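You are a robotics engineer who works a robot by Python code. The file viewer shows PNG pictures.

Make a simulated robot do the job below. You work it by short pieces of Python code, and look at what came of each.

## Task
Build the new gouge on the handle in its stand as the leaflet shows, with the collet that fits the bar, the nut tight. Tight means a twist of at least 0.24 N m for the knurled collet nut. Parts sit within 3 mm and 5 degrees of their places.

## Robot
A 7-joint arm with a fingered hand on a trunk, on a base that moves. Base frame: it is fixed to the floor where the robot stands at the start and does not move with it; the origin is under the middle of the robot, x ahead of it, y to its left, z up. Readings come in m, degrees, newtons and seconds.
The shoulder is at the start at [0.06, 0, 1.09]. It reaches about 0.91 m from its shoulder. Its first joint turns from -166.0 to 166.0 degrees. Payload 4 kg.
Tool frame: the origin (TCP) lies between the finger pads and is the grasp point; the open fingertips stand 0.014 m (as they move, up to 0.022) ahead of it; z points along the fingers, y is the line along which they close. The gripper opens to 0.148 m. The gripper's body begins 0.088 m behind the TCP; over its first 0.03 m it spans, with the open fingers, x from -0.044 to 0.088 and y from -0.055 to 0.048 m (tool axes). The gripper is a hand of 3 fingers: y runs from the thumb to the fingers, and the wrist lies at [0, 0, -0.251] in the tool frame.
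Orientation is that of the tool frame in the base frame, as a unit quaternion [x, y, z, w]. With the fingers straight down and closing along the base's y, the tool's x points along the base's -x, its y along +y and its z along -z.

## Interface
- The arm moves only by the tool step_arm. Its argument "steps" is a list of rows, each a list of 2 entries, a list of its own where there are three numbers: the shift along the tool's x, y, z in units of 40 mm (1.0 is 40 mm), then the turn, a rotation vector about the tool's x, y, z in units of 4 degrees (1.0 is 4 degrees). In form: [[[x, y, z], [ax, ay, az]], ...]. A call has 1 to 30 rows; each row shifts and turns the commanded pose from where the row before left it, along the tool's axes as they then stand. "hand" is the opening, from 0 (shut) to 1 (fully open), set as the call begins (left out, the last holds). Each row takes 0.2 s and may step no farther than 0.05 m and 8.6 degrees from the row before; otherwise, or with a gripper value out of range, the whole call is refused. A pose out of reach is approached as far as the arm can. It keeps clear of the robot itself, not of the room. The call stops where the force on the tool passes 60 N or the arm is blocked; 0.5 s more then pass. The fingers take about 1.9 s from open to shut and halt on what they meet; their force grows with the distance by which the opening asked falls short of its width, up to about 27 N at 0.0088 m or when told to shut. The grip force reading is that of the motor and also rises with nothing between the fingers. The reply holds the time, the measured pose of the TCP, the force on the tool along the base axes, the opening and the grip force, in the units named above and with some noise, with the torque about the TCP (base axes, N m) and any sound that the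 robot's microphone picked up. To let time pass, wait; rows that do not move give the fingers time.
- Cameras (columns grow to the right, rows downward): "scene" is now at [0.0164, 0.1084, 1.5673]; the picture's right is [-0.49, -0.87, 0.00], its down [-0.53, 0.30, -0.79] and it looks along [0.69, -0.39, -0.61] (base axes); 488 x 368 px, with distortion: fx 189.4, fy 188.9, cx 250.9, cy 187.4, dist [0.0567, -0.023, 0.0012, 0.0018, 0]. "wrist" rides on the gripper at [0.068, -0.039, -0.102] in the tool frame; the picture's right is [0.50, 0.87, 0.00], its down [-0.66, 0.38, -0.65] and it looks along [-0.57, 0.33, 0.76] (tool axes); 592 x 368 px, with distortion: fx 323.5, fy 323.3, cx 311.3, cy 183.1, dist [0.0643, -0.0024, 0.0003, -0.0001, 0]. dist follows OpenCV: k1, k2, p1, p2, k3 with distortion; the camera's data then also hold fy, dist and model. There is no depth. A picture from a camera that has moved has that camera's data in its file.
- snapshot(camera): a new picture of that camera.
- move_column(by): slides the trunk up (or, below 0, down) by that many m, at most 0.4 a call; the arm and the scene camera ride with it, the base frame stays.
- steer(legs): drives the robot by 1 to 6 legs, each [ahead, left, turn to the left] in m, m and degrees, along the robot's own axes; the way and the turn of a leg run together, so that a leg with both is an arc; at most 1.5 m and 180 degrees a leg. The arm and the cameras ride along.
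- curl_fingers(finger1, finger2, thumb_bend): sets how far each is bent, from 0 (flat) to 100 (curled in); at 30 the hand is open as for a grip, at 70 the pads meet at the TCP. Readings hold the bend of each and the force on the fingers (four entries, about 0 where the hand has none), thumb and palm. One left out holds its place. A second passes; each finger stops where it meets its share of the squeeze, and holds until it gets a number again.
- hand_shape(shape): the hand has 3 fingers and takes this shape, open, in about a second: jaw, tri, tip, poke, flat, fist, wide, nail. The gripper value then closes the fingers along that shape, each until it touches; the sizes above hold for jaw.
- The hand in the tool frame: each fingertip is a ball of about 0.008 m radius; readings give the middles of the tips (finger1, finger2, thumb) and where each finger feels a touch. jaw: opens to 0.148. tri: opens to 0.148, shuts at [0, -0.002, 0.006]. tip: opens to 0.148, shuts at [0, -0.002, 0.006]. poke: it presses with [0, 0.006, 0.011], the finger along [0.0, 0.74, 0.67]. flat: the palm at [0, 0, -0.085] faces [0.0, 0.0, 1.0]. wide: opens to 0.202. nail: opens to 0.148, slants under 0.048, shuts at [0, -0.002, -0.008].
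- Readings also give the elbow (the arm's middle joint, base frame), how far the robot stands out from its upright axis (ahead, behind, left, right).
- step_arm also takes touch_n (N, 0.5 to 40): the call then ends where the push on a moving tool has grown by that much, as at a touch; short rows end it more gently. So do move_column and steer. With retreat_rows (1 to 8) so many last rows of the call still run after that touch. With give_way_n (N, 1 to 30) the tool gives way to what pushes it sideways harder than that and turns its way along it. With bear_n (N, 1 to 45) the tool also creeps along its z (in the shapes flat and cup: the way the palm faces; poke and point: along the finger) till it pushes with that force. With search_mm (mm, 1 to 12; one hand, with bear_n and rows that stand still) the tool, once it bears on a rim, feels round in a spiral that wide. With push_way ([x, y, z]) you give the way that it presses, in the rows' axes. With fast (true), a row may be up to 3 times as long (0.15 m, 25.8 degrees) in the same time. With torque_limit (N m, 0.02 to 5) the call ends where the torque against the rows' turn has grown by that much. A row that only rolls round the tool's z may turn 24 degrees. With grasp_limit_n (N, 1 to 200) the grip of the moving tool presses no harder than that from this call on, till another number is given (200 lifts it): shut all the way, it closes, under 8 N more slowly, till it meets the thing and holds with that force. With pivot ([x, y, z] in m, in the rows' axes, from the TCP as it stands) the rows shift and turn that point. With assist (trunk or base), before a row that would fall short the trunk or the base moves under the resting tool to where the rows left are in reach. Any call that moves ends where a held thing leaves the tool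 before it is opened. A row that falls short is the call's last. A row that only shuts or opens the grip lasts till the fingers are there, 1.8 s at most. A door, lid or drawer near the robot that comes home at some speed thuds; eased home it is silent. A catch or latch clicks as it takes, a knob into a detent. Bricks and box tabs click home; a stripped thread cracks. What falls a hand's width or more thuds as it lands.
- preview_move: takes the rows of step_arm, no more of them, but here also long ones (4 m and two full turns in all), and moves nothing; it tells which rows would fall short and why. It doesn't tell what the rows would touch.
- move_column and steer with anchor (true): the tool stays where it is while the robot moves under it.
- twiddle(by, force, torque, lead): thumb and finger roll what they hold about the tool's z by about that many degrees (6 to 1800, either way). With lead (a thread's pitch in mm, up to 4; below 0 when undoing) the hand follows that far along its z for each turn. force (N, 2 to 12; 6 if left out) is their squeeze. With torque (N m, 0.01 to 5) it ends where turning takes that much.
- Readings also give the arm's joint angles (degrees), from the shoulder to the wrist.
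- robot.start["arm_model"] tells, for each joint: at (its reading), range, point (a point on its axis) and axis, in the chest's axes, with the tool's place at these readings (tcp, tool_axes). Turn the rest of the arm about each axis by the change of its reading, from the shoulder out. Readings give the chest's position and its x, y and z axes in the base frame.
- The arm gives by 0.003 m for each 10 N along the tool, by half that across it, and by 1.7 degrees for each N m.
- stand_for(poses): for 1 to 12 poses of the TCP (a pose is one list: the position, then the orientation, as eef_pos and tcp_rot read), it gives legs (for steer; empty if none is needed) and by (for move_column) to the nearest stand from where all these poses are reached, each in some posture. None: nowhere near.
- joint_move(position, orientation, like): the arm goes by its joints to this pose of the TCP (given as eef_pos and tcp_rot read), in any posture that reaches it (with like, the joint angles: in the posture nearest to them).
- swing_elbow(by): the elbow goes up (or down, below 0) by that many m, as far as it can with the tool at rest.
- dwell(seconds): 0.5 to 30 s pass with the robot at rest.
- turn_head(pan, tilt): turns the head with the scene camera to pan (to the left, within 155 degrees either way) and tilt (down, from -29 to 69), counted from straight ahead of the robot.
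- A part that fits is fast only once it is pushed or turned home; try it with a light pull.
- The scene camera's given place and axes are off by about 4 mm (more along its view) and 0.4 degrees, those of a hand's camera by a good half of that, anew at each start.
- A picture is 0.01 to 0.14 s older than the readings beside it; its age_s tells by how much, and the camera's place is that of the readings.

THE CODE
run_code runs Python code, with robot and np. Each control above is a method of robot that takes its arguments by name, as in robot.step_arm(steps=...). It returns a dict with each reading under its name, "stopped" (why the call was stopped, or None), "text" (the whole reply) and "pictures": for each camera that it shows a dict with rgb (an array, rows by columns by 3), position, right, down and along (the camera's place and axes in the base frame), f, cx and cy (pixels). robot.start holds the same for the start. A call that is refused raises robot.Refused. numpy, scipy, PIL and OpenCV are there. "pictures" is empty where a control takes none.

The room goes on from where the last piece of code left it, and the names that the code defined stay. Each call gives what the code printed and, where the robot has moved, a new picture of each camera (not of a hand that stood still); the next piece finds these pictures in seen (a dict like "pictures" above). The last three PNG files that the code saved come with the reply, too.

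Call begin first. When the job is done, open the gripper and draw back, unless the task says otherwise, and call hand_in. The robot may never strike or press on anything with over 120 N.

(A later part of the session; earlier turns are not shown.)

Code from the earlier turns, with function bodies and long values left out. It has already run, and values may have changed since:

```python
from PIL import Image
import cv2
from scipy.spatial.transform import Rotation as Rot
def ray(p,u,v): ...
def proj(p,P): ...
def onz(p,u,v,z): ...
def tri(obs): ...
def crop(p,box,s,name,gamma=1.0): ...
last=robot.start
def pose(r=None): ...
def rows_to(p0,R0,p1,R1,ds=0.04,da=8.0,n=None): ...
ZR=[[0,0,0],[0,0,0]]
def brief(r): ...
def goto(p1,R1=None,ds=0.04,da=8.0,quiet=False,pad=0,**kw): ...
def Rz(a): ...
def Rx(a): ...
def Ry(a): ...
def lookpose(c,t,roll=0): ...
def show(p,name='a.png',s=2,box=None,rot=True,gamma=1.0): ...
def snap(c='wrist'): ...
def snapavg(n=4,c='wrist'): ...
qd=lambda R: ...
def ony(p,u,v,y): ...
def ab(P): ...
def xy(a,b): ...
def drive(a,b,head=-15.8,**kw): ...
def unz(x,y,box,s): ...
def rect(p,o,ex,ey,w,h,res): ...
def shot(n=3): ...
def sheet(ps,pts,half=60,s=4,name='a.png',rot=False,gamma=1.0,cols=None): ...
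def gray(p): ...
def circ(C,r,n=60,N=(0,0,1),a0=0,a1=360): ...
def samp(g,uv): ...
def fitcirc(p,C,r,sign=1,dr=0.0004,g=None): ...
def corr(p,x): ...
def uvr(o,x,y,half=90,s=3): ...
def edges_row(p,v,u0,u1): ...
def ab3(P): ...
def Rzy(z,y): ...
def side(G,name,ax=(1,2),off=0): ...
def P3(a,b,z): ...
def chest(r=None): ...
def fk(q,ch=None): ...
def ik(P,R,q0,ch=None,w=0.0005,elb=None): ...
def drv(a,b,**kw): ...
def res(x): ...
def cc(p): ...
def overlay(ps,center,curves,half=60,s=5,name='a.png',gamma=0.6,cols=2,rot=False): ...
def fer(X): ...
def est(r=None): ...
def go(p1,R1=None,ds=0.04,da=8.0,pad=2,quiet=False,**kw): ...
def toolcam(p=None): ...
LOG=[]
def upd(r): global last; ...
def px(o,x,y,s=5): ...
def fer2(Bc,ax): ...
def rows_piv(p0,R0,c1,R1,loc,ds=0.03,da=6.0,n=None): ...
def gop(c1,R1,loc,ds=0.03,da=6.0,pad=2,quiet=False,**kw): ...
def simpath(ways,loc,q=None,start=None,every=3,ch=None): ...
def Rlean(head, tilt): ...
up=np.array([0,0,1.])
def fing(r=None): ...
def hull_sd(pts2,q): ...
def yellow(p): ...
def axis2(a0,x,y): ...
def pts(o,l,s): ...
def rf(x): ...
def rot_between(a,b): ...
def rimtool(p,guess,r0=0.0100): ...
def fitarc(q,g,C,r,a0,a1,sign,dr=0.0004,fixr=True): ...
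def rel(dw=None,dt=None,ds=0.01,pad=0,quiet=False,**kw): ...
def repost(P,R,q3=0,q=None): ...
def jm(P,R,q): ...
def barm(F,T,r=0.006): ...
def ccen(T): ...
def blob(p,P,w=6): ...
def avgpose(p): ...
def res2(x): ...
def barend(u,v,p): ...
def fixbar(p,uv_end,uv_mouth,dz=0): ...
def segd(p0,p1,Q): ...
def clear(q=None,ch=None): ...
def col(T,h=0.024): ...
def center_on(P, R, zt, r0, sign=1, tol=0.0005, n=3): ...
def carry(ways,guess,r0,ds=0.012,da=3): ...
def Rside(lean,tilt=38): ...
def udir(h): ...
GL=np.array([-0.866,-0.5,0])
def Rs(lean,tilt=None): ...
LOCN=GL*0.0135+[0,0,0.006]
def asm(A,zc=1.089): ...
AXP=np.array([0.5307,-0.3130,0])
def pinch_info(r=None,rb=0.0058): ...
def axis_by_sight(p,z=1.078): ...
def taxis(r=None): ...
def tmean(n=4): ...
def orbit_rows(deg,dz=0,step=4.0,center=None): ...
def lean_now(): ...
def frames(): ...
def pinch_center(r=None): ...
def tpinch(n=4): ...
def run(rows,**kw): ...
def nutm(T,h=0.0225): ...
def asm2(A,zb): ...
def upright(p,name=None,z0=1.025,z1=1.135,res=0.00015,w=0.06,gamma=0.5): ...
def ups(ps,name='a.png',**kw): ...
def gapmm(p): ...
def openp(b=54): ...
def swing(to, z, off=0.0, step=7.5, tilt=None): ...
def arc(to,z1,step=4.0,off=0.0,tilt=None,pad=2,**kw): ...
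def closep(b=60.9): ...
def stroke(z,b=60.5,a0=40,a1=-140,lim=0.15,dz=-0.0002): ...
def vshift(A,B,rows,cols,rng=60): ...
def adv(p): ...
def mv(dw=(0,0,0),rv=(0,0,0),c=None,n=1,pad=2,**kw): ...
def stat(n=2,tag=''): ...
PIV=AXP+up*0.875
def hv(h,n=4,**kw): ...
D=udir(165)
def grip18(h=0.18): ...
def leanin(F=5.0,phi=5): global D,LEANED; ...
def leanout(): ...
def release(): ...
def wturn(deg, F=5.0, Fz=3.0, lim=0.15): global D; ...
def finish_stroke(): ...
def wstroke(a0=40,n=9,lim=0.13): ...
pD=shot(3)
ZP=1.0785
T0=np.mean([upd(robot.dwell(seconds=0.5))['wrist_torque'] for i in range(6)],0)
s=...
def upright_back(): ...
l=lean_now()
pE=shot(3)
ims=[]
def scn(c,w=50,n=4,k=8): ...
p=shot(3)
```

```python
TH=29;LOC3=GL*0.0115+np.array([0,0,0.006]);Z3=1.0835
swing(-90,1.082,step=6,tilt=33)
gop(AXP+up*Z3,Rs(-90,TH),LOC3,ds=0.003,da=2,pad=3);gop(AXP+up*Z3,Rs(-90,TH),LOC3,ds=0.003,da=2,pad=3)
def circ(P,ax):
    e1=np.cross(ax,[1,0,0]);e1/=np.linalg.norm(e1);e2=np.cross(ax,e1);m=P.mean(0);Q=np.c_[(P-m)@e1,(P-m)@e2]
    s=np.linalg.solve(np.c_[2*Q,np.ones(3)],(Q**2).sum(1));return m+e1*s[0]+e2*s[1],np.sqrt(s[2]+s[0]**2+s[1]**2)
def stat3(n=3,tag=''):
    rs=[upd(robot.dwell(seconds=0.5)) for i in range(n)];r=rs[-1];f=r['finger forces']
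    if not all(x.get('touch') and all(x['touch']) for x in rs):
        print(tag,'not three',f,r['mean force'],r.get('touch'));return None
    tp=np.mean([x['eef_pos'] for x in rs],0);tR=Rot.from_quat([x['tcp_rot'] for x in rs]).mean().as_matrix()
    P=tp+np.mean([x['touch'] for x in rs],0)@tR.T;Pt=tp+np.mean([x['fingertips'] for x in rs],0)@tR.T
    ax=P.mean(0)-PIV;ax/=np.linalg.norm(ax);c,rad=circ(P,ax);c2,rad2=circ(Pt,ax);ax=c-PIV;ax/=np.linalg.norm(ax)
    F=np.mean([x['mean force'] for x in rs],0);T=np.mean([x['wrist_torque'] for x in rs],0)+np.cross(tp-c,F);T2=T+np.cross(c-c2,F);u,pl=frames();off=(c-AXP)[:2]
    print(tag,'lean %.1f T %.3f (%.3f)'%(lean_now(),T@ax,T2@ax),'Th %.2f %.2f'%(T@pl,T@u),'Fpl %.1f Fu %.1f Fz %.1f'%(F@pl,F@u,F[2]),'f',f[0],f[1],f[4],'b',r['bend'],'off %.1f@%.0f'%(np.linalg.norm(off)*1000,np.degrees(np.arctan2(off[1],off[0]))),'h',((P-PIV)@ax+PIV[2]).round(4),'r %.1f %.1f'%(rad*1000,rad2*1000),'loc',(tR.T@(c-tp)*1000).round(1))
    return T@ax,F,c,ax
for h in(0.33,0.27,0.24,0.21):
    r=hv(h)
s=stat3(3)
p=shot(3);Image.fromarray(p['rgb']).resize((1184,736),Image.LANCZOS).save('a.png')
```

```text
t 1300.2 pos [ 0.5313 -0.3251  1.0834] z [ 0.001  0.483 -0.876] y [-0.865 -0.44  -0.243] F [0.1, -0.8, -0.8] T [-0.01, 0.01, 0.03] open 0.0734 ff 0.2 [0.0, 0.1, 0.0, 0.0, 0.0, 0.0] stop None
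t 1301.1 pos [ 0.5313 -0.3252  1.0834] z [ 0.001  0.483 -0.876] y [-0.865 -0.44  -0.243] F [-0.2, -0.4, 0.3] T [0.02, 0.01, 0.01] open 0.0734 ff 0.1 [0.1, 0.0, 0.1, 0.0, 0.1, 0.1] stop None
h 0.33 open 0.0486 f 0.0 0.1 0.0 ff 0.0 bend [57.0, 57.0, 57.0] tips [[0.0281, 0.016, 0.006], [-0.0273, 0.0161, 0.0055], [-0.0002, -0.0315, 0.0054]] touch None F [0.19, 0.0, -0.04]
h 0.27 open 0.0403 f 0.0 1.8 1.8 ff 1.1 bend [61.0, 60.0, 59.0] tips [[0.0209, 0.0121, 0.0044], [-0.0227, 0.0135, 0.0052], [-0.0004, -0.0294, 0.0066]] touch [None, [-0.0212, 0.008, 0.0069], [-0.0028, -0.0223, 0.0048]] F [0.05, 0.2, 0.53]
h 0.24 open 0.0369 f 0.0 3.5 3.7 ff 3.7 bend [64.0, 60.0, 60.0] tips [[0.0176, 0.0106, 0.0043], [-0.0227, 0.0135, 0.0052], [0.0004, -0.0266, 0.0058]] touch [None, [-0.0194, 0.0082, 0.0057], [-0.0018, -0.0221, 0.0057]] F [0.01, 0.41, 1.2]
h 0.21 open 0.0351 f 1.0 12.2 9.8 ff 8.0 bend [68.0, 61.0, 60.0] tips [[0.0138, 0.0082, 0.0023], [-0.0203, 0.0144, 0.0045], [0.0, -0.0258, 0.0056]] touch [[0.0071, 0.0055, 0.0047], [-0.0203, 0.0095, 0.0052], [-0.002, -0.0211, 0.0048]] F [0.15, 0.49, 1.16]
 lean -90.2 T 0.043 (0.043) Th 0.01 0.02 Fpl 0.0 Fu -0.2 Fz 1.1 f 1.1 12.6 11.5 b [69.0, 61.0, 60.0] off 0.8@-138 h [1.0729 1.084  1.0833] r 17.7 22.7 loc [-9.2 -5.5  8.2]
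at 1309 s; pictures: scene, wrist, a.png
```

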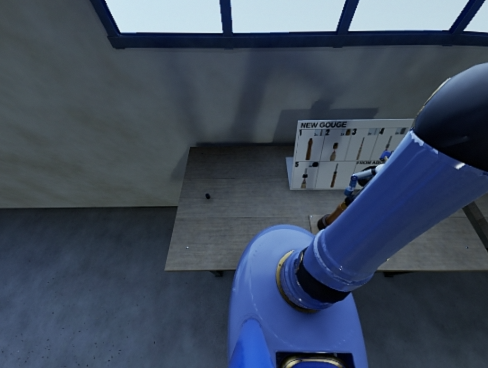

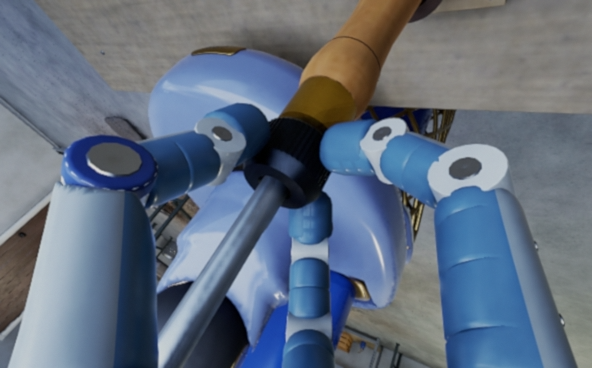

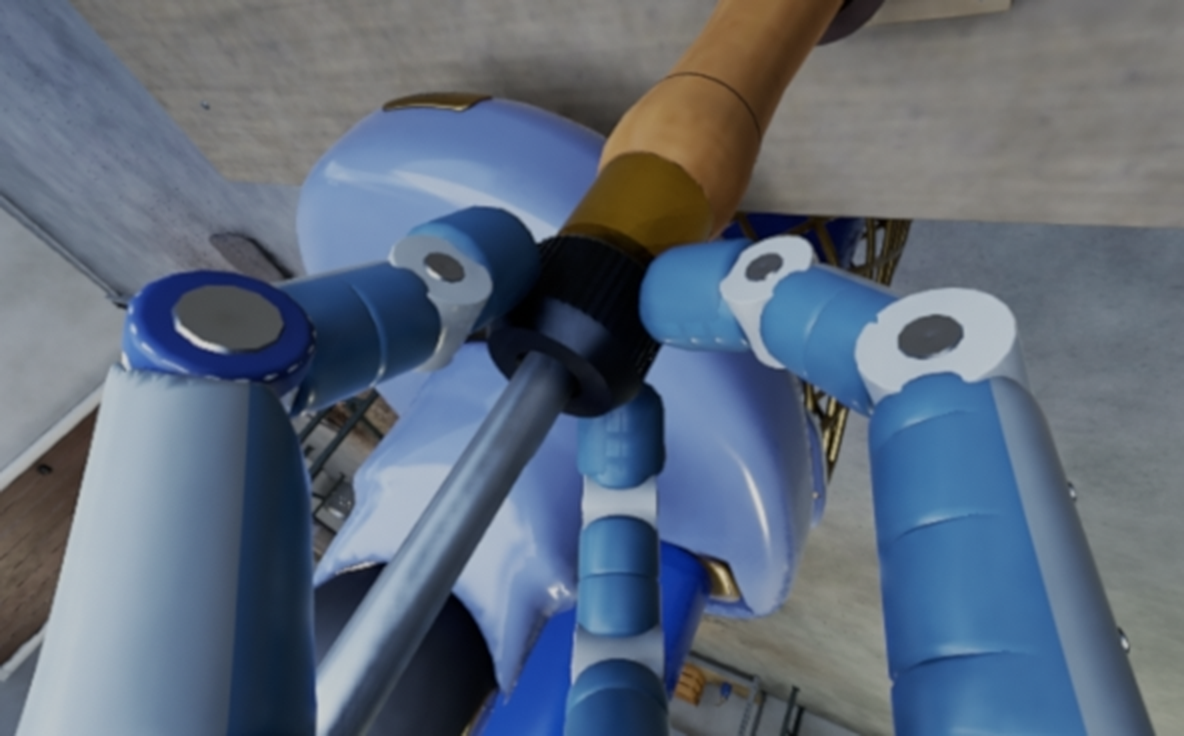

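```python
for h in(0.18,0.16):
    r=hv(h)
s=stat3(3,'sq')
leanin(6.0,phi=-10);s=stat3(3,'lean')
for i in range(8):
    if s is None or s[0]>0.29:break
    dz=np.clip((s[1][2]-3)/4,-0.7,0.7)/1000;dr=np.clip((6.0+s[1]@D)/1.5,-1,1)/1000
    mv(dw=up*dz+D*dr,rv=-3*s[3],c=s[2],n=2);s=stat3(4,'%d'%i)
p=shot(3);Image.fromarray(p['rgb']).resize((1184,736),Image.LANCZOS).save('a.png')
```

```text
h 0.18 open 0.0352 f 11.6 25.7 25.7 ff 25.9 bend [70.0, 62.0, 60.0] tips [[0.0094, 0.008, 0.0009], [-0.0211, 0.0118, 0.0048], [-0.0001, -0.0245, 0.0034]] touch [[0.0074, 0.0083, 0.0085], [-0.0211, 0.0087, 0.0087], [-0.0027, -0.0196, 0.0037]] F [0.18, -0.01, -0.01]
h 0.16 open 0.0349 f 12.7 25.4 26.6 ff 27.4 bend [70.0, 62.0, 60.0] tips [[0.0094, 0.008, 0.0009], [-0.0211, 0.0118, 0.0048], [-0.0001, -0.0245, 0.0034]] touch [[0.0056, 0.0087, 0.0088], [-0.0202, 0.0093, 0.0084], [-0.0022, -0.0202, 0.0046]] F [-0.18, -0.37, 0.15]
sq lean -89.7 T 0.007 (0.008) Th 0.07 -0.13 Fpl 0.2 Fu 0.1 Fz -0.1 f 14.2 24.7 26.7 b [70.0, 62.0, 60.0] off 2.2@-154 h [1.0696 1.0806 1.0838] r 17.6 21.1 loc [-8.9 -3.9  9.5]
lean lean -99.2 T 0.113 (0.094) Th 0.02 -0.26 Fpl -7.5 Fu 1.8 Fz 3.6 f 16.8 22.6 28.0 b [69.0, 62.0, 60.0] off 17.0@171 h [1.0701 1.0806 1.0851] r 17.7 20.8 loc [-8.2 -4.  10.7]
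0 lean -101.5 T 0.187 (0.172) Th 0.06 -0.30 Fpl -6.1 Fu 2.1 Fz 3.8 f 18.0 21.1 26.2 b [69.0, 62.0, 60.0] off 16.9@174 h [1.0711 1.0799 1.0866] r 17.5 21.2 loc [-8.  -3.8 11.2]
1 lean -104.7 T 0.215 (0.195) Th 0.11 -0.34 Fpl -6.6 Fu 2.2 Fz 3.3 f 18.7 20.2 25.9 b [69.0, 62.0, 60.0] off 16.0@172 h [1.07   1.0782 1.0859] r 17.6 21.1 loc [-7.4 -3.9 11.4]
2 lean -107.8 T 0.231 (0.212) Th 0.07 -0.34 Fpl -5.9 Fu 1.9 Fz 1.0 f 18.8 21.4 25.5 b [69.0, 63.0, 60.0] off 15.8@170 h [1.0707 1.0791 1.0858] r 17.5 21.1 loc [-7.7 -4.1 11.3]
3 lean -110.0 T 0.235 (0.217) Th 0.10 -0.32 Fpl -5.9 Fu 1.7 Fz 4.4 f 19.0 21.6 25.4 b [69.0, 62.0, 60.0] off 16.4@179 h [1.0716 1.0798 1.0866] r 17.3 21.1 loc [-7.4 -4.  11.2]
4 lean -113.5 T 0.209 (0.189) Th 0.13 -0.32 Fpl -6.6 Fu 1.6 Fz 3.5 f 19.8 21.1 26.2 b [69.0, 63.0, 60.0] off 15.1@175 h [1.0698 1.078  1.0853] r 17.3 21.3 loc [-7.4 -4.1 11.4]
5 lean -116.4 T 0.183 (0.169) Th 0.12 -0.30 Fpl -5.8 Fu 2.0 Fz 2.9 f 19.6 21.8 25.5 b [69.0, 63.0, 60.0] off 16.1@175 h [1.0697 1.0776 1.0853] r 17.5 21.3 loc [-7.2 -3.9 11.1]
6 lean -119.1 T 0.146 (0.130) Th 0.15 -0.23 Fpl -7.3 Fu 1.8 Fz 1.0 f 19.1 21.4 26.2 b [69.0, 63.0, 60.0] off 15.9@176 h [1.0698 1.0782 1.0849] r 17.5 20.9 loc [-7.5 -4.2 11.2]
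7 lean -122.4 T 0.109 (0.100) Th 0.07 -0.28 Fpl -5.9 Fu 1.4 Fz 3.8 f 16.2 22.8 26.0 b [69.0, 63.0, 60.0] off 17.4@179 h [1.0706 1.079  1.0854] r 17.3 21.2 loc [-7.3 -4.  10.5]
at 1344 s; pictures: scene, wrist, a.png
```

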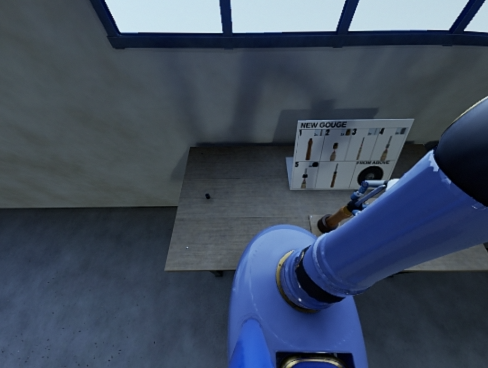

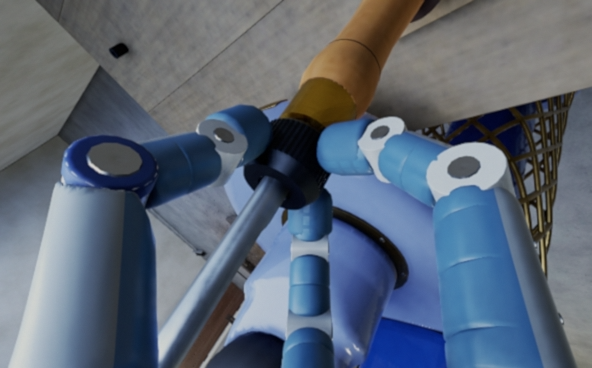

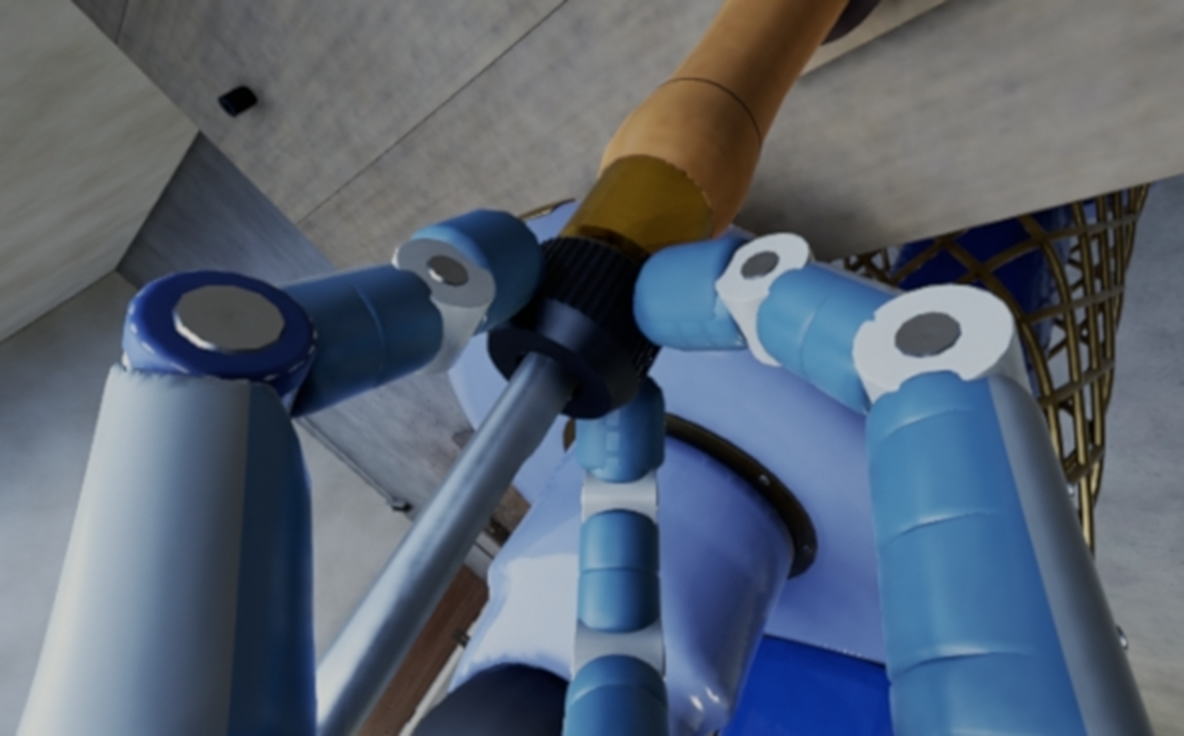

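```python
keys=set()
for L in LOG: keys|=set(L.keys())
print(keys)
for L in LOG:
    t=L['text'].lower()
    if any(w in t for w in('crack','sound','heard','click','thud','creak')): print(L['time_s'],[l for l in L['text'].split('\n') if any(w in l.lower() for w in('crack','sound','heard','click','thud','creak'))])
for L in LOG[-45:]:
    tp,tR=pose(L);c=tp+tR@np.array([-0.0075,-0.004,0.011]);ax=c-PIV;ax/=np.linalg.norm(ax);F=np.array(L['ft_force'] if 'mean force' not in L else L['mean force'])
    print(L['time_s'],round((np.array(L['wrist_torque'])+np.cross(tp-c,F))@ax,3),F,'move' if 'mean force' not in L else '')
```

```text
{'chest axes', 'stands out', 'elbow', 'stopped in row 4', 'trunk travel left (down, up)', 'head pan, tilt', 'mean force', 'text', 'time_s', 'stopped in row 13', 'bend', 'chest position', 'opening', 'touch', 'stopped in row 2', 'finger_force', 'wrist_torque', 'stopped in row 3', 'stopped in row 18', 'out of reach, approached as far as the arm can', 'fingertips', "joints allow a turn about the tool's z of", 'ft_force', 'joint angles', 'tcp_rot', 'stopped in row 5', 'stopped', 'heard', 'finger forces', 'eef_pos', 'robot x, y, heading', 'shape'}
349.7 ['heard: snap']
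445.0 ['heard: snap']
1318.4 -0.034 [ 3.17 -1.72  3.82] 
1319.5 0.076 [ 7.05 -3.23  3.49] 
1320.0 0.07 [ 6.91 -2.9   3.62] 
1320.5 0.12 [ 7.27 -2.97  3.51] 
1321.0 0.141 [ 7.37 -2.98  3.8 ] 
1321.9 0.207 [ 6.31 -2.94  4.16] 
1322.4 0.214 [ 5.88 -2.94  3.73] 
1322.9 0.179 [ 5.56 -3.66  3.74] 
1323.4 0.178 [ 5.67 -2.93  3.88] 
1324.0 0.171 [ 5.46 -3.43  3.79] 
1324.8 0.253 [ 6.16 -3.38  3.21] 
1325.3 0.246 [ 6.25 -3.87  3.56] 
1325.8 0.21 [ 5.99 -3.71  3.19] 
1326.3 0.222 [ 6.07 -3.87  3.19] 
1326.8 0.179 [ 5.67 -3.93  3.34] 
1327.7 0.237 [ 5.04 -3.62  2.58] 
1328.2 0.21 [ 5.17 -4.02  1.12] 
1328.7 0.253 [ 5.22 -3.43  1.08] 
1329.2 0.226 [ 5.1  -3.65  1.28] 
1329.8 0.227 [ 5.86 -3.67  0.71] 
1330.6 0.284 [ 4.23 -3.67  4.07] 
1331.1 0.246 [ 5.09 -3.94  4.51] 
1331.6 0.222 [ 4.78 -3.81  4.22] 
1332.1 0.246 [ 4.76 -3.53  4.48] 
1332.7 0.225 [ 4.93 -3.28  4.46] 
1333.7 0.249 [ 5.38 -4.1   4.19] 
1334.2 0.205 [ 5.2  -3.94  3.8 ] 
1334.7 0.238 [ 5.56 -4.39  3.61] 
1335.2 0.206 [ 5.5  -3.97  3.51] 
1335.8 0.179 [ 5.5  -4.08  3.  ] 
1336.6 0.283 [ 4.94 -4.4   3.53] 
1337.1 0.228 [ 4.55 -4.47  3.27] 
1337.6 0.195 [ 4.9  -4.84  2.57] 
1338.1 0.182 [ 4.15 -4.19  3.1 ] 
1338.7 0.134 [ 4.1  -4.18  2.78] 
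1339.5 0.215 [ 5.64 -5.34  0.84] 
1340.0 0.158 [ 5.62 -5.49  1.03] 
1340.5 0.13 [ 5.65 -5.39  0.64] 
1341.0 0.153 [ 6.06 -5.11  1.29] 
1341.5 0.136 [ 5.73 -5.26  0.91] 
1342.4 0.183 [ 4.54 -5.2   4.24] 
1342.9 0.139 [ 4.19 -4.47  4.48] 
1343.4 0.145 [ 4.59 -4.49  4.11] 
1343.9 0.115 [ 4.32 -4.51  3.83] 
1344.5 0.048 [ 3.57 -3.87  2.97]
at 1344 s; pictures: none, as the robot has not moved
```

```python
def cen3():
    r=last;tp,tR=pose(r);P=tp+np.array(r['touch'])@tR.T;ax=P.mean(0)-PIV;ax/=np.linalg.norm(ax);return circ(P,ax)[0]
def back3():
    for i in range(10):
        t=last.get('touch')
        if not(t and all(t)):print('lost');break
        c=cen3();v=c-AXP;v[2]=0;d=np.linalg.norm(v);Fz=(last.get('mean force') or last['ft_force'])[2]
        if d<0.004 and Fz>-1:break
        mv(dw=up*np.clip((Fz-2.5)/4,-1,0.5)/1000,rv=-np.cross(up,v/d)*min(1.5,np.degrees(d/0.205)),c=PIV,n=3,pad=3)
    print('off',round(d,4),last['mean force'])
def open3():
    for h in(0.24,0.42): upd(robot.step_arm(steps=[ZR]*4,hand=h))
back3();open3();l=lean_now();print(l);release()
gop(AXP+up*ZP,Rs(l),LOCN,ds=0.003,da=3,pad=2,quiet=True);swing(-132,ZP);pF=shot(3);print(gapmm(pF));ups([pE,pF])
```

```text
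off 0.0039 [0.01, -0.01, 0.43]
-115.25669539991856
(np.float64(31.1), np.float64(1.038), -100)
at 1356 s; pictures: scene, wrist, a.png
```

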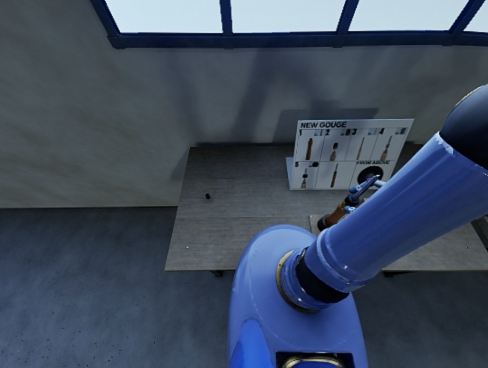

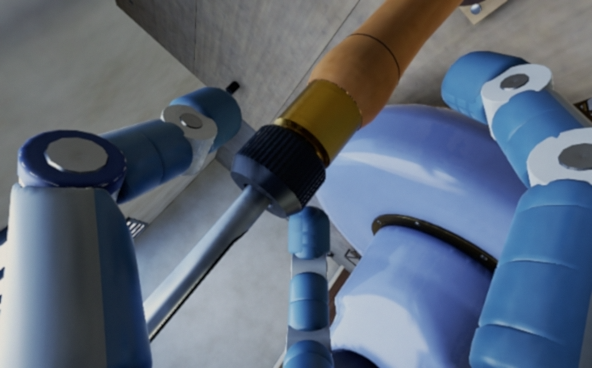

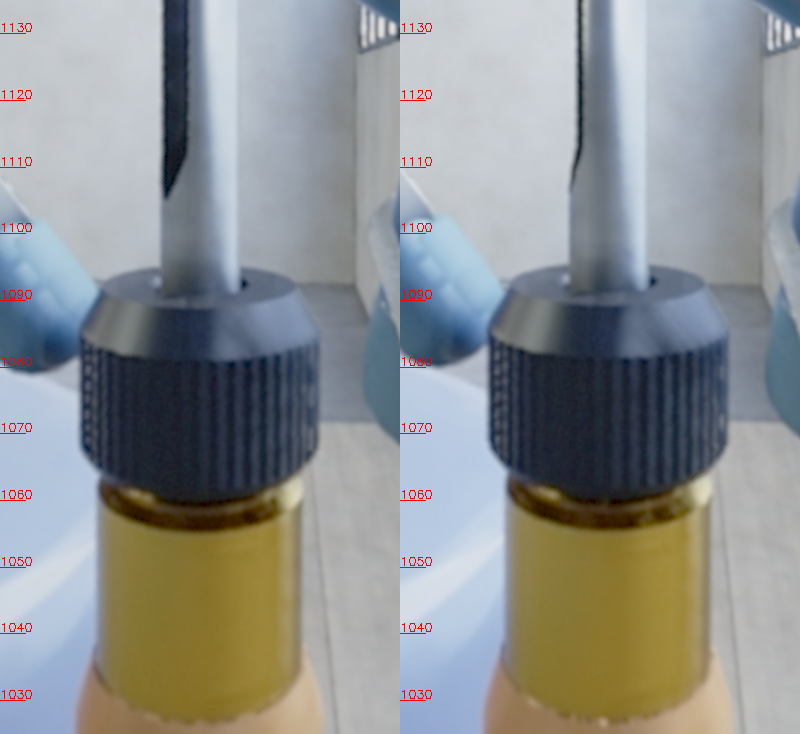

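```python
def grip3(l):
    swing(l,1.082,step=6)
    for i in range(2): gop(AXP+up*1.0830,Rs(l,TH),LOC3,ds=0.003,da=3,pad=3,quiet=True)
    for h in(0.33,0.26,0.21,0.17): upd(robot.step_arm(steps=[ZR]*4,hand=h))
    return stat3(3,'grip')
def tnow(r,c):
    tp,tR=pose(r);ax=c-PIV;ax/=np.linalg.norm(ax);F=np.array(r.get('mean force') or r['ft_force']);return round((np.array(r['wrist_torque'])+np.cross(tp-c,F))@ax,3),F
s=grip3(-85)
leanin(7.0,phi=-10)
for i in range(6):
    F=np.array(last['mean force'])
    if -(F@D)>10.5:break
    mv(dw=D*0.0007+up*np.clip((F[2]-4)/4,-0.5,0.5)/1000,n=2,pad=3)
s=stat3(3,'lean')
if s is not None:
    r=mv(rv=-12*s[3],c=s[2],n=8,pad=0,torque_limit=max(0.1,0.32-s[0]));print(lean_now(),tnow(r,s[2]),r['stopped'])
    for i in range(4): print(tnow(upd(robot.dwell(seconds=0.5)),s[2]))
    s=stat3(2,'after')
```

```text
grip lean -84.2 T 0.039 (0.039) Th 0.05 0.00 Fpl -0.2 Fu 0.1 Fz 0.1 f 6.9 18.6 19.8 b [68.0, 61.0, 60.0] off 1.6@-103 h [1.0748 1.0858 1.086 ] r 17.7 22.1 loc [-7.2 -4.   6.6]
lean lean -95.9 T -0.016 (-0.031) Th 0.08 -0.05 Fpl -10.8 Fu 0.1 Fz 3.7 f 8.4 24.8 35.7 b [68.0, 62.0, 58.0] off 18.3@178 h [1.076  1.0862 1.0873] r 17.5 21.9 loc [-6.9 -7.2  5.9]
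-106.48754910868014 (np.float64(0.237), array([ 9.2, -0.7,  1.4])) None
(np.float64(0.2), array([ 8.53, -1.19,  1.25]))
(np.float64(0.289), array([ 9.17, -0.9 ,  1.06]))
(np.float64(0.246), array([ 8.81, -1.07,  1.26]))
(np.float64(0.198), array([ 8.84, -1.44,  1.22]))
after lean -106.7 T 0.201 (0.201) Th 0.18 -0.04 Fpl -9.4 Fu -1.5 Fz 0.8 f 13.3 26.2 31.0 b [68.0, 63.0, 58.0] off 18.9@-174 h [1.0761 1.0857 1.0887] r 17.8 21.7 loc [-5.3 -7.2  5.1]
at 1390 s; pictures: scene, wrist
```

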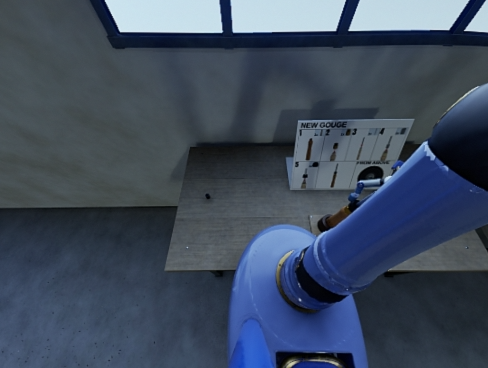

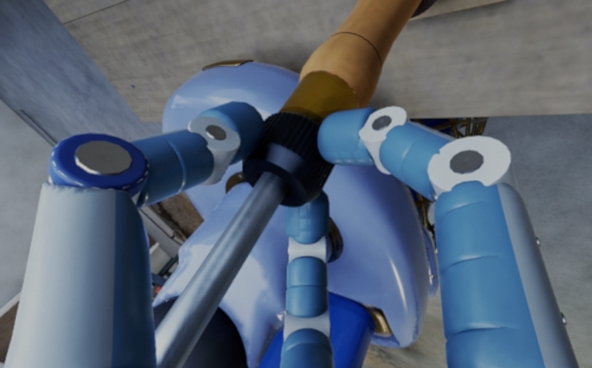

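```python
for k in range(3):
    F=s[1];dz=np.clip((F[2]-3.5)/4,-0.8,0.5)/1000;v=s[2]-AXP;v[2]=0;v/=np.linalg.norm(v);dr=np.clip((11+F@v)/2,-1,1)/1000
    r=mv(dw=up*dz+v*dr,rv=-8*s[3],c=s[2],n=4,pad=0,torque_limit=max(0.06,0.34-s[0]));Ts=[tnow(r,s[2])[0]];st=r['stopped']
    for i in range(3): Ts.append(tnow(upd(robot.dwell(seconds=0.5)),s[2])[0])
    print(Ts,st);s=stat3(2,'after')
    if s is None or st or np.mean(Ts)>0.30:break
```

```text
[np.float64(0.281), np.float64(0.282), np.float64(0.257), np.float64(0.253)] None
after lean -114.3 T 0.256 (0.250) Th 0.14 -0.02 Fpl -11.8 Fu -2.2 Fz 4.0 f 13.6 26.5 32.5 b [68.0, 63.0, 58.0] off 18.3@-179 h [1.0757 1.0853 1.0881] r 17.7 22.2 loc [-6.1 -7.1  5.6]
!! stopped in row 3: the torque grew by the amount asked; the commanded pose is now the measured one ['stopped in row 3: the torque grew by the amount asked; the commanded pose is now the measured one']
[np.float64(0.29), np.float64(0.273), np.float64(0.266), np.float64(0.211)] stopped in row 3: the torque grew by the amount asked; the commanded pose is now the measured one
after lean -117.5 T 0.205 (0.199) Th 0.10 -0.06 Fpl -7.3 Fu -1.6 Fz 1.1 f 10.3 27.4 30.1 b [68.0, 61.0, 58.0] off 18.8@177 h [1.0742 1.0854 1.0855] r 17.8 22.4 loc [-8.  -6.   5.9]
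at 1398 s; pictures: scene, wrist
```

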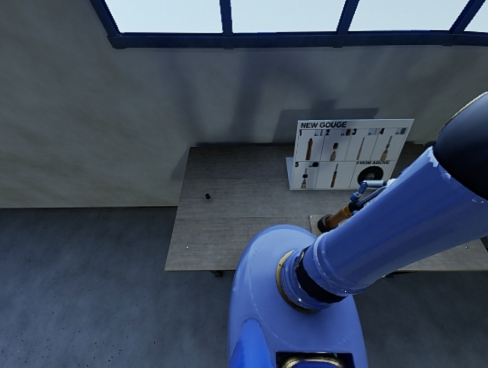

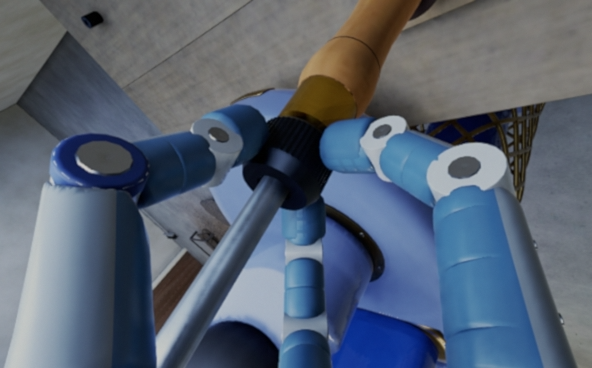

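```python
def load(Ft=12,Fz=4):
    for i in range(8):
        F=np.array(last['mean force']);c=cen3();v=c-AXP;v[2]=0;v/=np.linalg.norm(v)
        if -(F@v)>Ft-0.7 and abs(F[2]-Fz)<2:break
        mv(dw=v*np.clip((Ft+F@v)/2,0,1)/1000+up*np.clip((F[2]-Fz)/4,-0.5,0.5)/1000,n=2,pad=3)
load();s=stat3(2,'load')
for k in range(3):
    F=s[1];dz=np.clip((F[2]-4)/4,-0.8,0.5)/1000;v=s[2]-AXP;v[2]=0;v/=np.linalg.norm(v);dr=np.clip((12+F@v)/2,-1,1)/1000
    r=mv(dw=up*dz+v*dr,rv=-6*s[3],c=s[2],n=3,pad=0,torque_limit=max(0.08,0.42-s[0]));Ts=[tnow(r,s[2])[0]];st=r['stopped']
    for i in range(3): Ts.append(tnow(upd(robot.dwell(seconds=0.5)),s[2])[0])
    print(Ts,st);s=stat3(2,'after')
    if s is None or st or np.mean(Ts)>0.32:break
```

```text
load lean -118.4 T 0.003 (-0.007) Th 0.06 -0.06 Fpl -11.2 Fu -5.0 Fz 2.5 f 6.4 24.5 35.8 b [69.0, 62.0, 58.0] off 20.4@179 h [1.0741 1.085  1.0856] r 17.6 21.9 loc [-7.5 -7.7  6.6]
[np.float64(0.169), np.float64(0.139), np.float64(0.169), np.float64(0.168)] None
after lean -123.8 T 0.139 (0.126) Th 0.08 -0.01 Fpl -9.3 Fu -5.1 Fz 5.0 f 7.8 26.1 33.7 b [69.0, 63.0, 58.0] off 20.1@-177 h [1.0727 1.0844 1.0853] r 17.8 21.9 loc [-6.9 -8.5  6.3]
[np.float64(0.25), np.float64(0.178), np.float64(0.234), np.float64(0.241)] None
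after lean -129.4 T 0.212 (0.199) Th 0.11 0.06 Fpl -11.2 Fu -8.4 Fz 5.9 f 10.0 25.3 32.4 b [68.0, 63.0, 58.0] off 20.0@-179 h [1.0749 1.0852 1.0854] r 18.0 22.7 loc [-6.4 -8.3  6.1]
[np.float64(0.261), np.float64(0.159), np.float64(0.144), np.float64(0.11)] None
after lean -133.5 T 0.070 (0.074) Th 0.08 -0.09 Fpl -6.8 Fu -7.9 Fz 2.7 f 9.0 19.6 35.8 b [69.0, 64.0, 57.0] off 18.8@-175 h [1.0757 1.0855 1.0855] r 17.6 22.2 loc [-5.1 -9.4  5.7]
at 1416 s; pictures: scene, wrist
```

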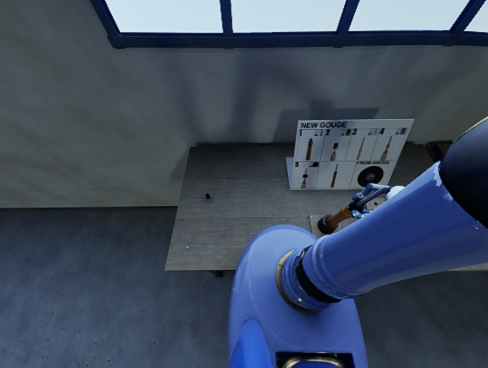

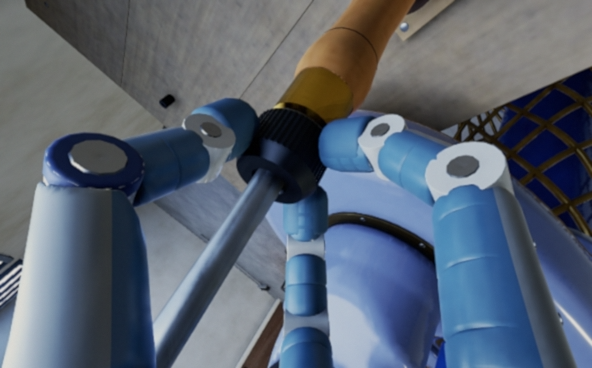

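```python
back3();open3();l=lean_now();print(l);release()
gop(AXP+up*ZP,Rs(l),LOCN,ds=0.003,da=3,pad=2,quiet=True);swing(-132,ZP);pG=shot(3);print(gapmm(pG))
print(robot.preview_move(steps=orbit_rows(-40,step=5))['text'][:600])
ups([pF,pG])
```

```text
off 0.0027 [-0.49, -0.19, 0.97]
-126.66997849806403
(np.float64(31.4), np.float64(1.0373), -100)
would fall short: row 9 (row 9: joint 4 at its end (1 is at the shoulder); short by 0.002 m and 3.0 degrees; the last pose is in reach with the trunk moved by -0.05 m; with assist the robot looks for a place from which the rows are in reach)
fingertips at the last pose, as now bent (base frame): [[0.474, -0.32, 1.027], [0.53, -0.279, 1.082], [0.54, -0.344, 1.082]]
at 1429 s; pictures: scene, wrist, a.png
```

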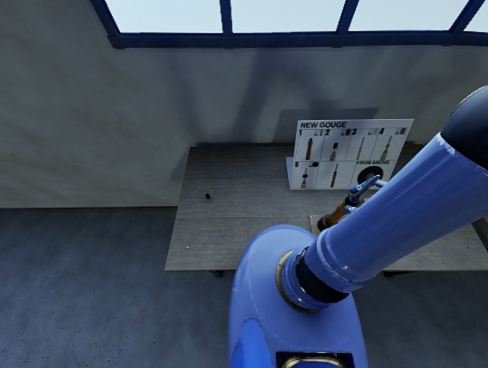

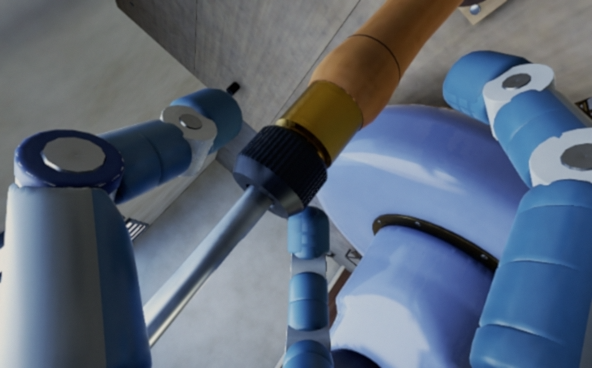

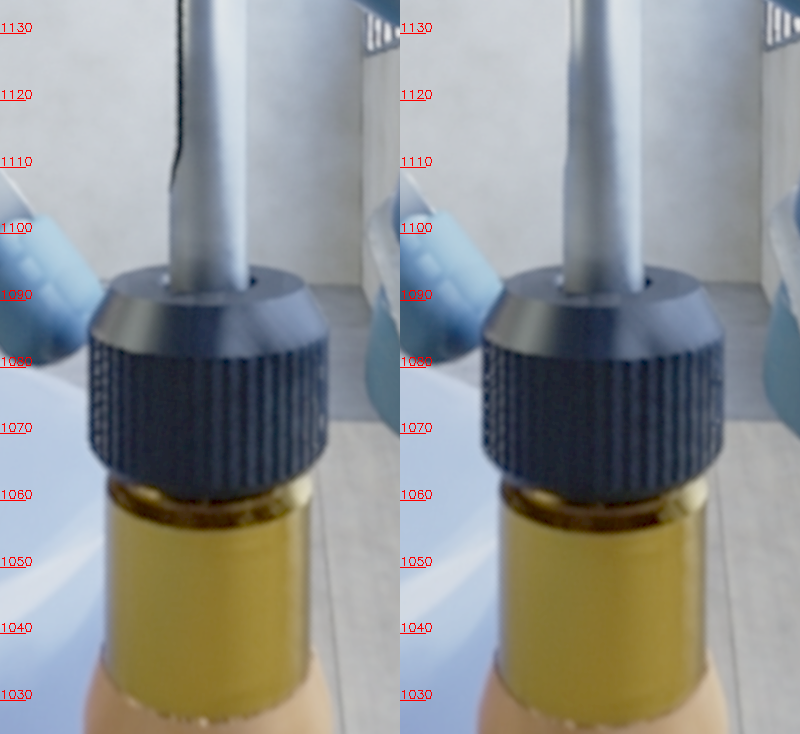

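```python
def spin(a0,a1,b=60.6):
    swing(a0,ZP,step=6);gop(AXP+up*ZP,Rs(a0),LOCN,ds=0.003,pad=3,quiet=True)
    closep(b);n=max(1,int(np.ceil(abs(a1-a0)/60)))
    for to in np.linspace(a0,a1,n+1)[1:]:
        r=arc(to,-0.0001,torque_limit=0.15)
        if r['stopped'] or r['finger_force']<1:break
    pinch_info();l=lean_now();openp();gop(AXP+up*ZP,Rs(l),LOCN,ds=0.003,pad=2,quiet=True);return l
print(spin(40,-135))
swing(-70,ZP);pH=shot(3);print(gapmm(pH));ups([pH],z1=1.16)
```

```text
f 5.4 5.2 bend [40.0, 62.0, 60.0] width 35.0 touch-mid [-10.   -7.7   6. ]  off_g -0.5 off_z 0.3  z 1.0775 F [0.3, 0.9, 0.66] T [0.01, 0.0, 0.06]
-134.75170563650454
(np.float64(31.1), np.float64(1.0372), -38)
at 1455 s; pictures: scene, wrist, a.png
```

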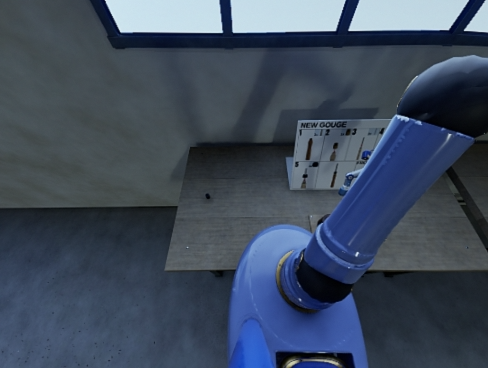

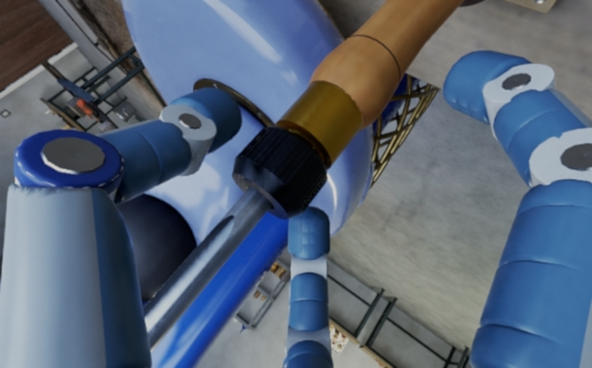

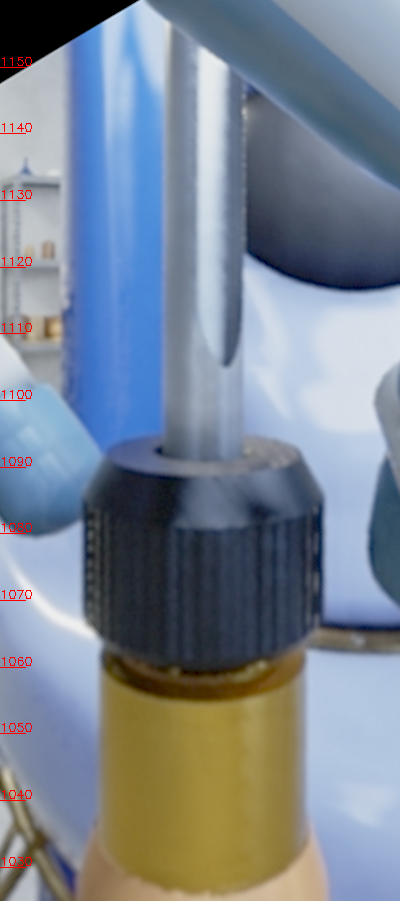

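```python
def axview(p,c,ax,z0=-0.02,z1=0.05,res=0.0001,w=0.045):
    q=cc(avgpose(p));v=c-q['position'];v-=ax*(v@ax);v/=np.linalg.norm(v);e=np.cross(v,ax)
    img=rect(q,c+ax*z0-e*w/2,e,ax,w,z1-z0,res);return (255*(img/255.)**0.5).astype(np.uint8)
def grip3(l,z=1.0815):
    swing(l,1.082,step=6)
    for i in range(2): gop(AXP+up*z,Rs(l,TH),LOC3,ds=0.003,da=3,pad=3,quiet=True)
    for h in(0.33,0.27,0.24,0.21,0.18,0.16): upd(robot.step_arm(steps=[ZR]*4,hand=h))
    return stat3(3,'grip')
s=grip3(-25)
leanin(7.0,phi=-15);load(10,4);s=stat3(3,'lean')
V=[axview(shot(4),s[2],s[3])]
r=mv(rv=-16*s[3],c=s[2],n=4,pad=0,torque_limit=max(0.1,0.36-s[0]));Ts=[tnow(r,s[2])[0]]
for i in range(3): Ts.append(tnow(upd(robot.dwell(seconds=0.5)),s[2])[0])
print(Ts,r['stopped']);s=stat3(2,'after');V.append(axview(shot(4),s[2],s[3]))
Image.fromarray(np.hstack(V)).save('a.png')
```

```text
grip lean -24.8 T 0.040 (0.040) Th 0.08 -0.03 Fpl -0.1 Fu 0.0 Fz 0.0 f 9.6 19.8 21.4 b [66.0, 61.0, 60.0] off 5.0@-29 h [1.072  1.0828 1.083 ] r 17.4 22.5 loc [-5.4 -3.5  6.2]
lean lean -37.5 T 0.034 (0.029) Th 0.17 -0.03 Fpl -9.6 Fu -1.1 Fz 3.8 f 12.3 25.1 35.7 b [67.0, 63.0, 58.0] off 17.5@-120 h [1.0712 1.0831 1.0845] r 17.2 22.4 loc [-4.6 -6.6  6.1]
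[np.float64(0.372), np.float64(0.34), np.float64(0.387), np.float64(0.38)] None
after lean -51.4 T 0.388 (0.378) Th 0.20 -0.00 Fpl -9.2 Fu -2.2 Fz 3.7 f 15.2 28.3 35.3 b [66.0, 64.0, 58.0] off 17.3@-115 h [1.0706 1.0817 1.0842] r 17.8 22.4 loc [-3.6 -7.   6.4]
at 1487 s; pictures: scene, wrist, a.png
```

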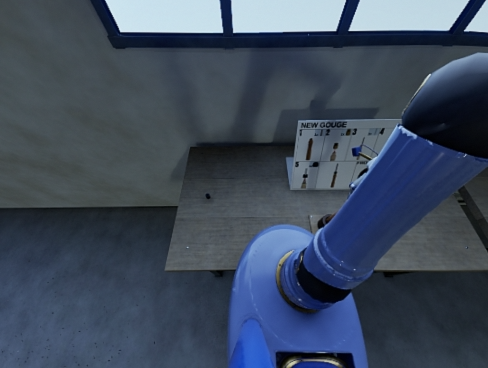

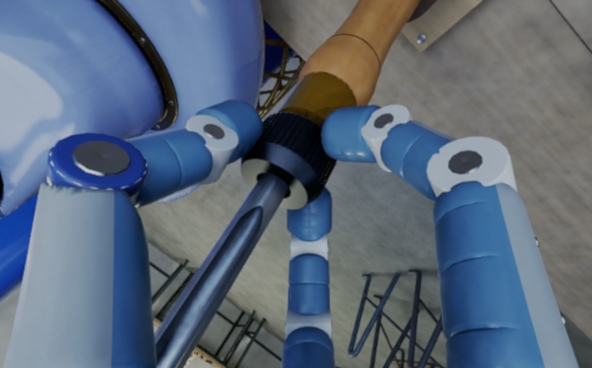

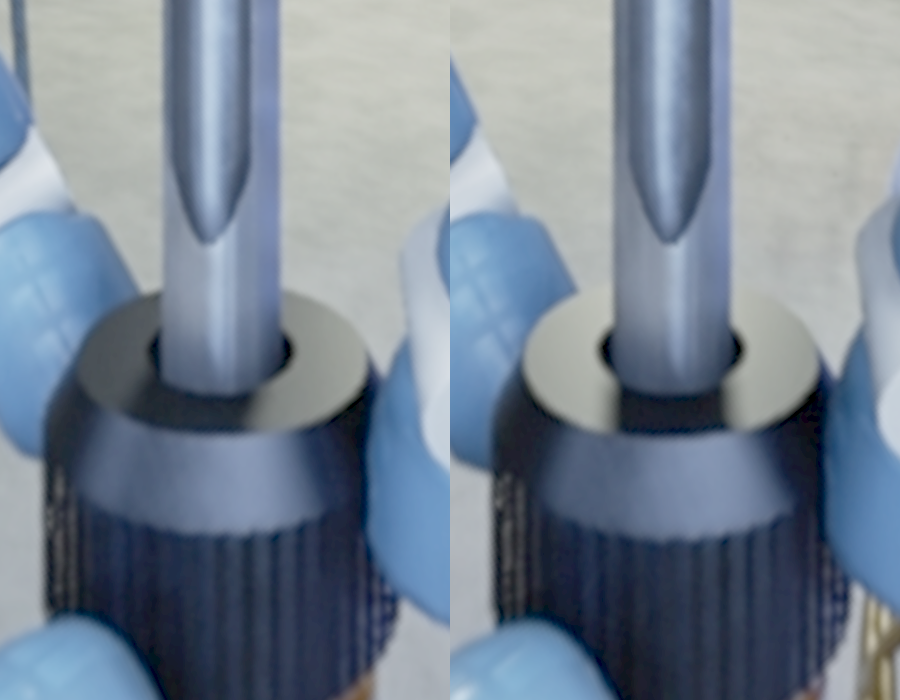

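```python
print(last['finger forces'],last['touch'])
s=stat3(4,'hold')
back3();open3();l=lean_now();print(l);release()
gop(AXP+up*ZP,Rs(l),LOCN,ds=0.003,da=3,pad=2,quiet=True);swing(-45,ZP);pI=shot(4);print(gapmm(pI));ups([pI],z1=1.16)
```

```text
[15.2, 28.3, 0.0, 0.0, 35.3, 0.0] [[0.0136, 0.0038, 0.006], [-0.015, 0.0076, 0.0039], [-0.0003, -0.0253, 0.0042]]
hold lean -51.4 T 0.391 (0.384) Th 0.16 -0.00 Fpl -8.8 Fu -2.2 Fz 3.3 f 14.4 28.0 34.7 b [67.0, 64.0, 58.0] off 17.1@-118 h [1.0705 1.0822 1.0843] r 17.6 21.8 loc [-4.4 -7.4  6.6]
off 0.004 [0.13, -0.53, 3.19]
-41.661102182427776
(np.float64(31.0), np.float64(1.0383), -14)
at 1502 s; pictures: scene, wrist, a.png
```

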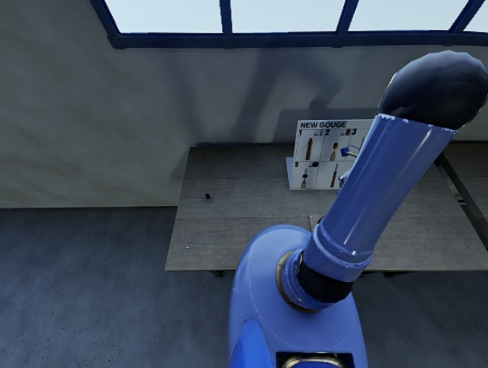

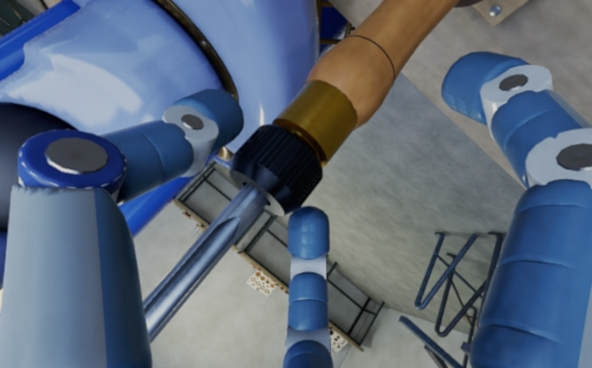

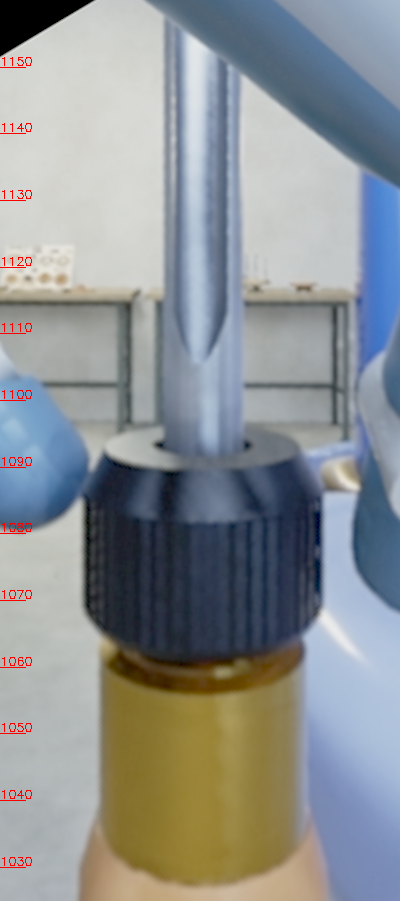

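```python
da_=P3(1,0,0)-P3(0,0,0);FRONT=np.degrees(np.arctan2(-da_[1],-da_[0]));print('front',FRONT)
print(spin(40,-135,b=61.0))
swing(-160,ZP);pJ=shot(4);print(gapmm(pJ),last['joint angles']);ups([pJ],z1=1.16)
```

```text
front 164.21205294571035
f 3.6 3.4 bend [40.0, 60.0, 59.0] width 33.1 touch-mid [-12.2 -10.    6.2]  off_g 0.7 off_z 0.9  z 1.0771 F [-0.24, 0.18, -0.05] T [-0.03, 0.02, -0.03]
-135.37765032813317
(np.float64(31.4), np.float64(1.0371), -129) [33.9, -0.6, -43.3, 142.5, 42.3, 64.5, 98.9]
at 1522 s; pictures: scene, wrist, a.png
```

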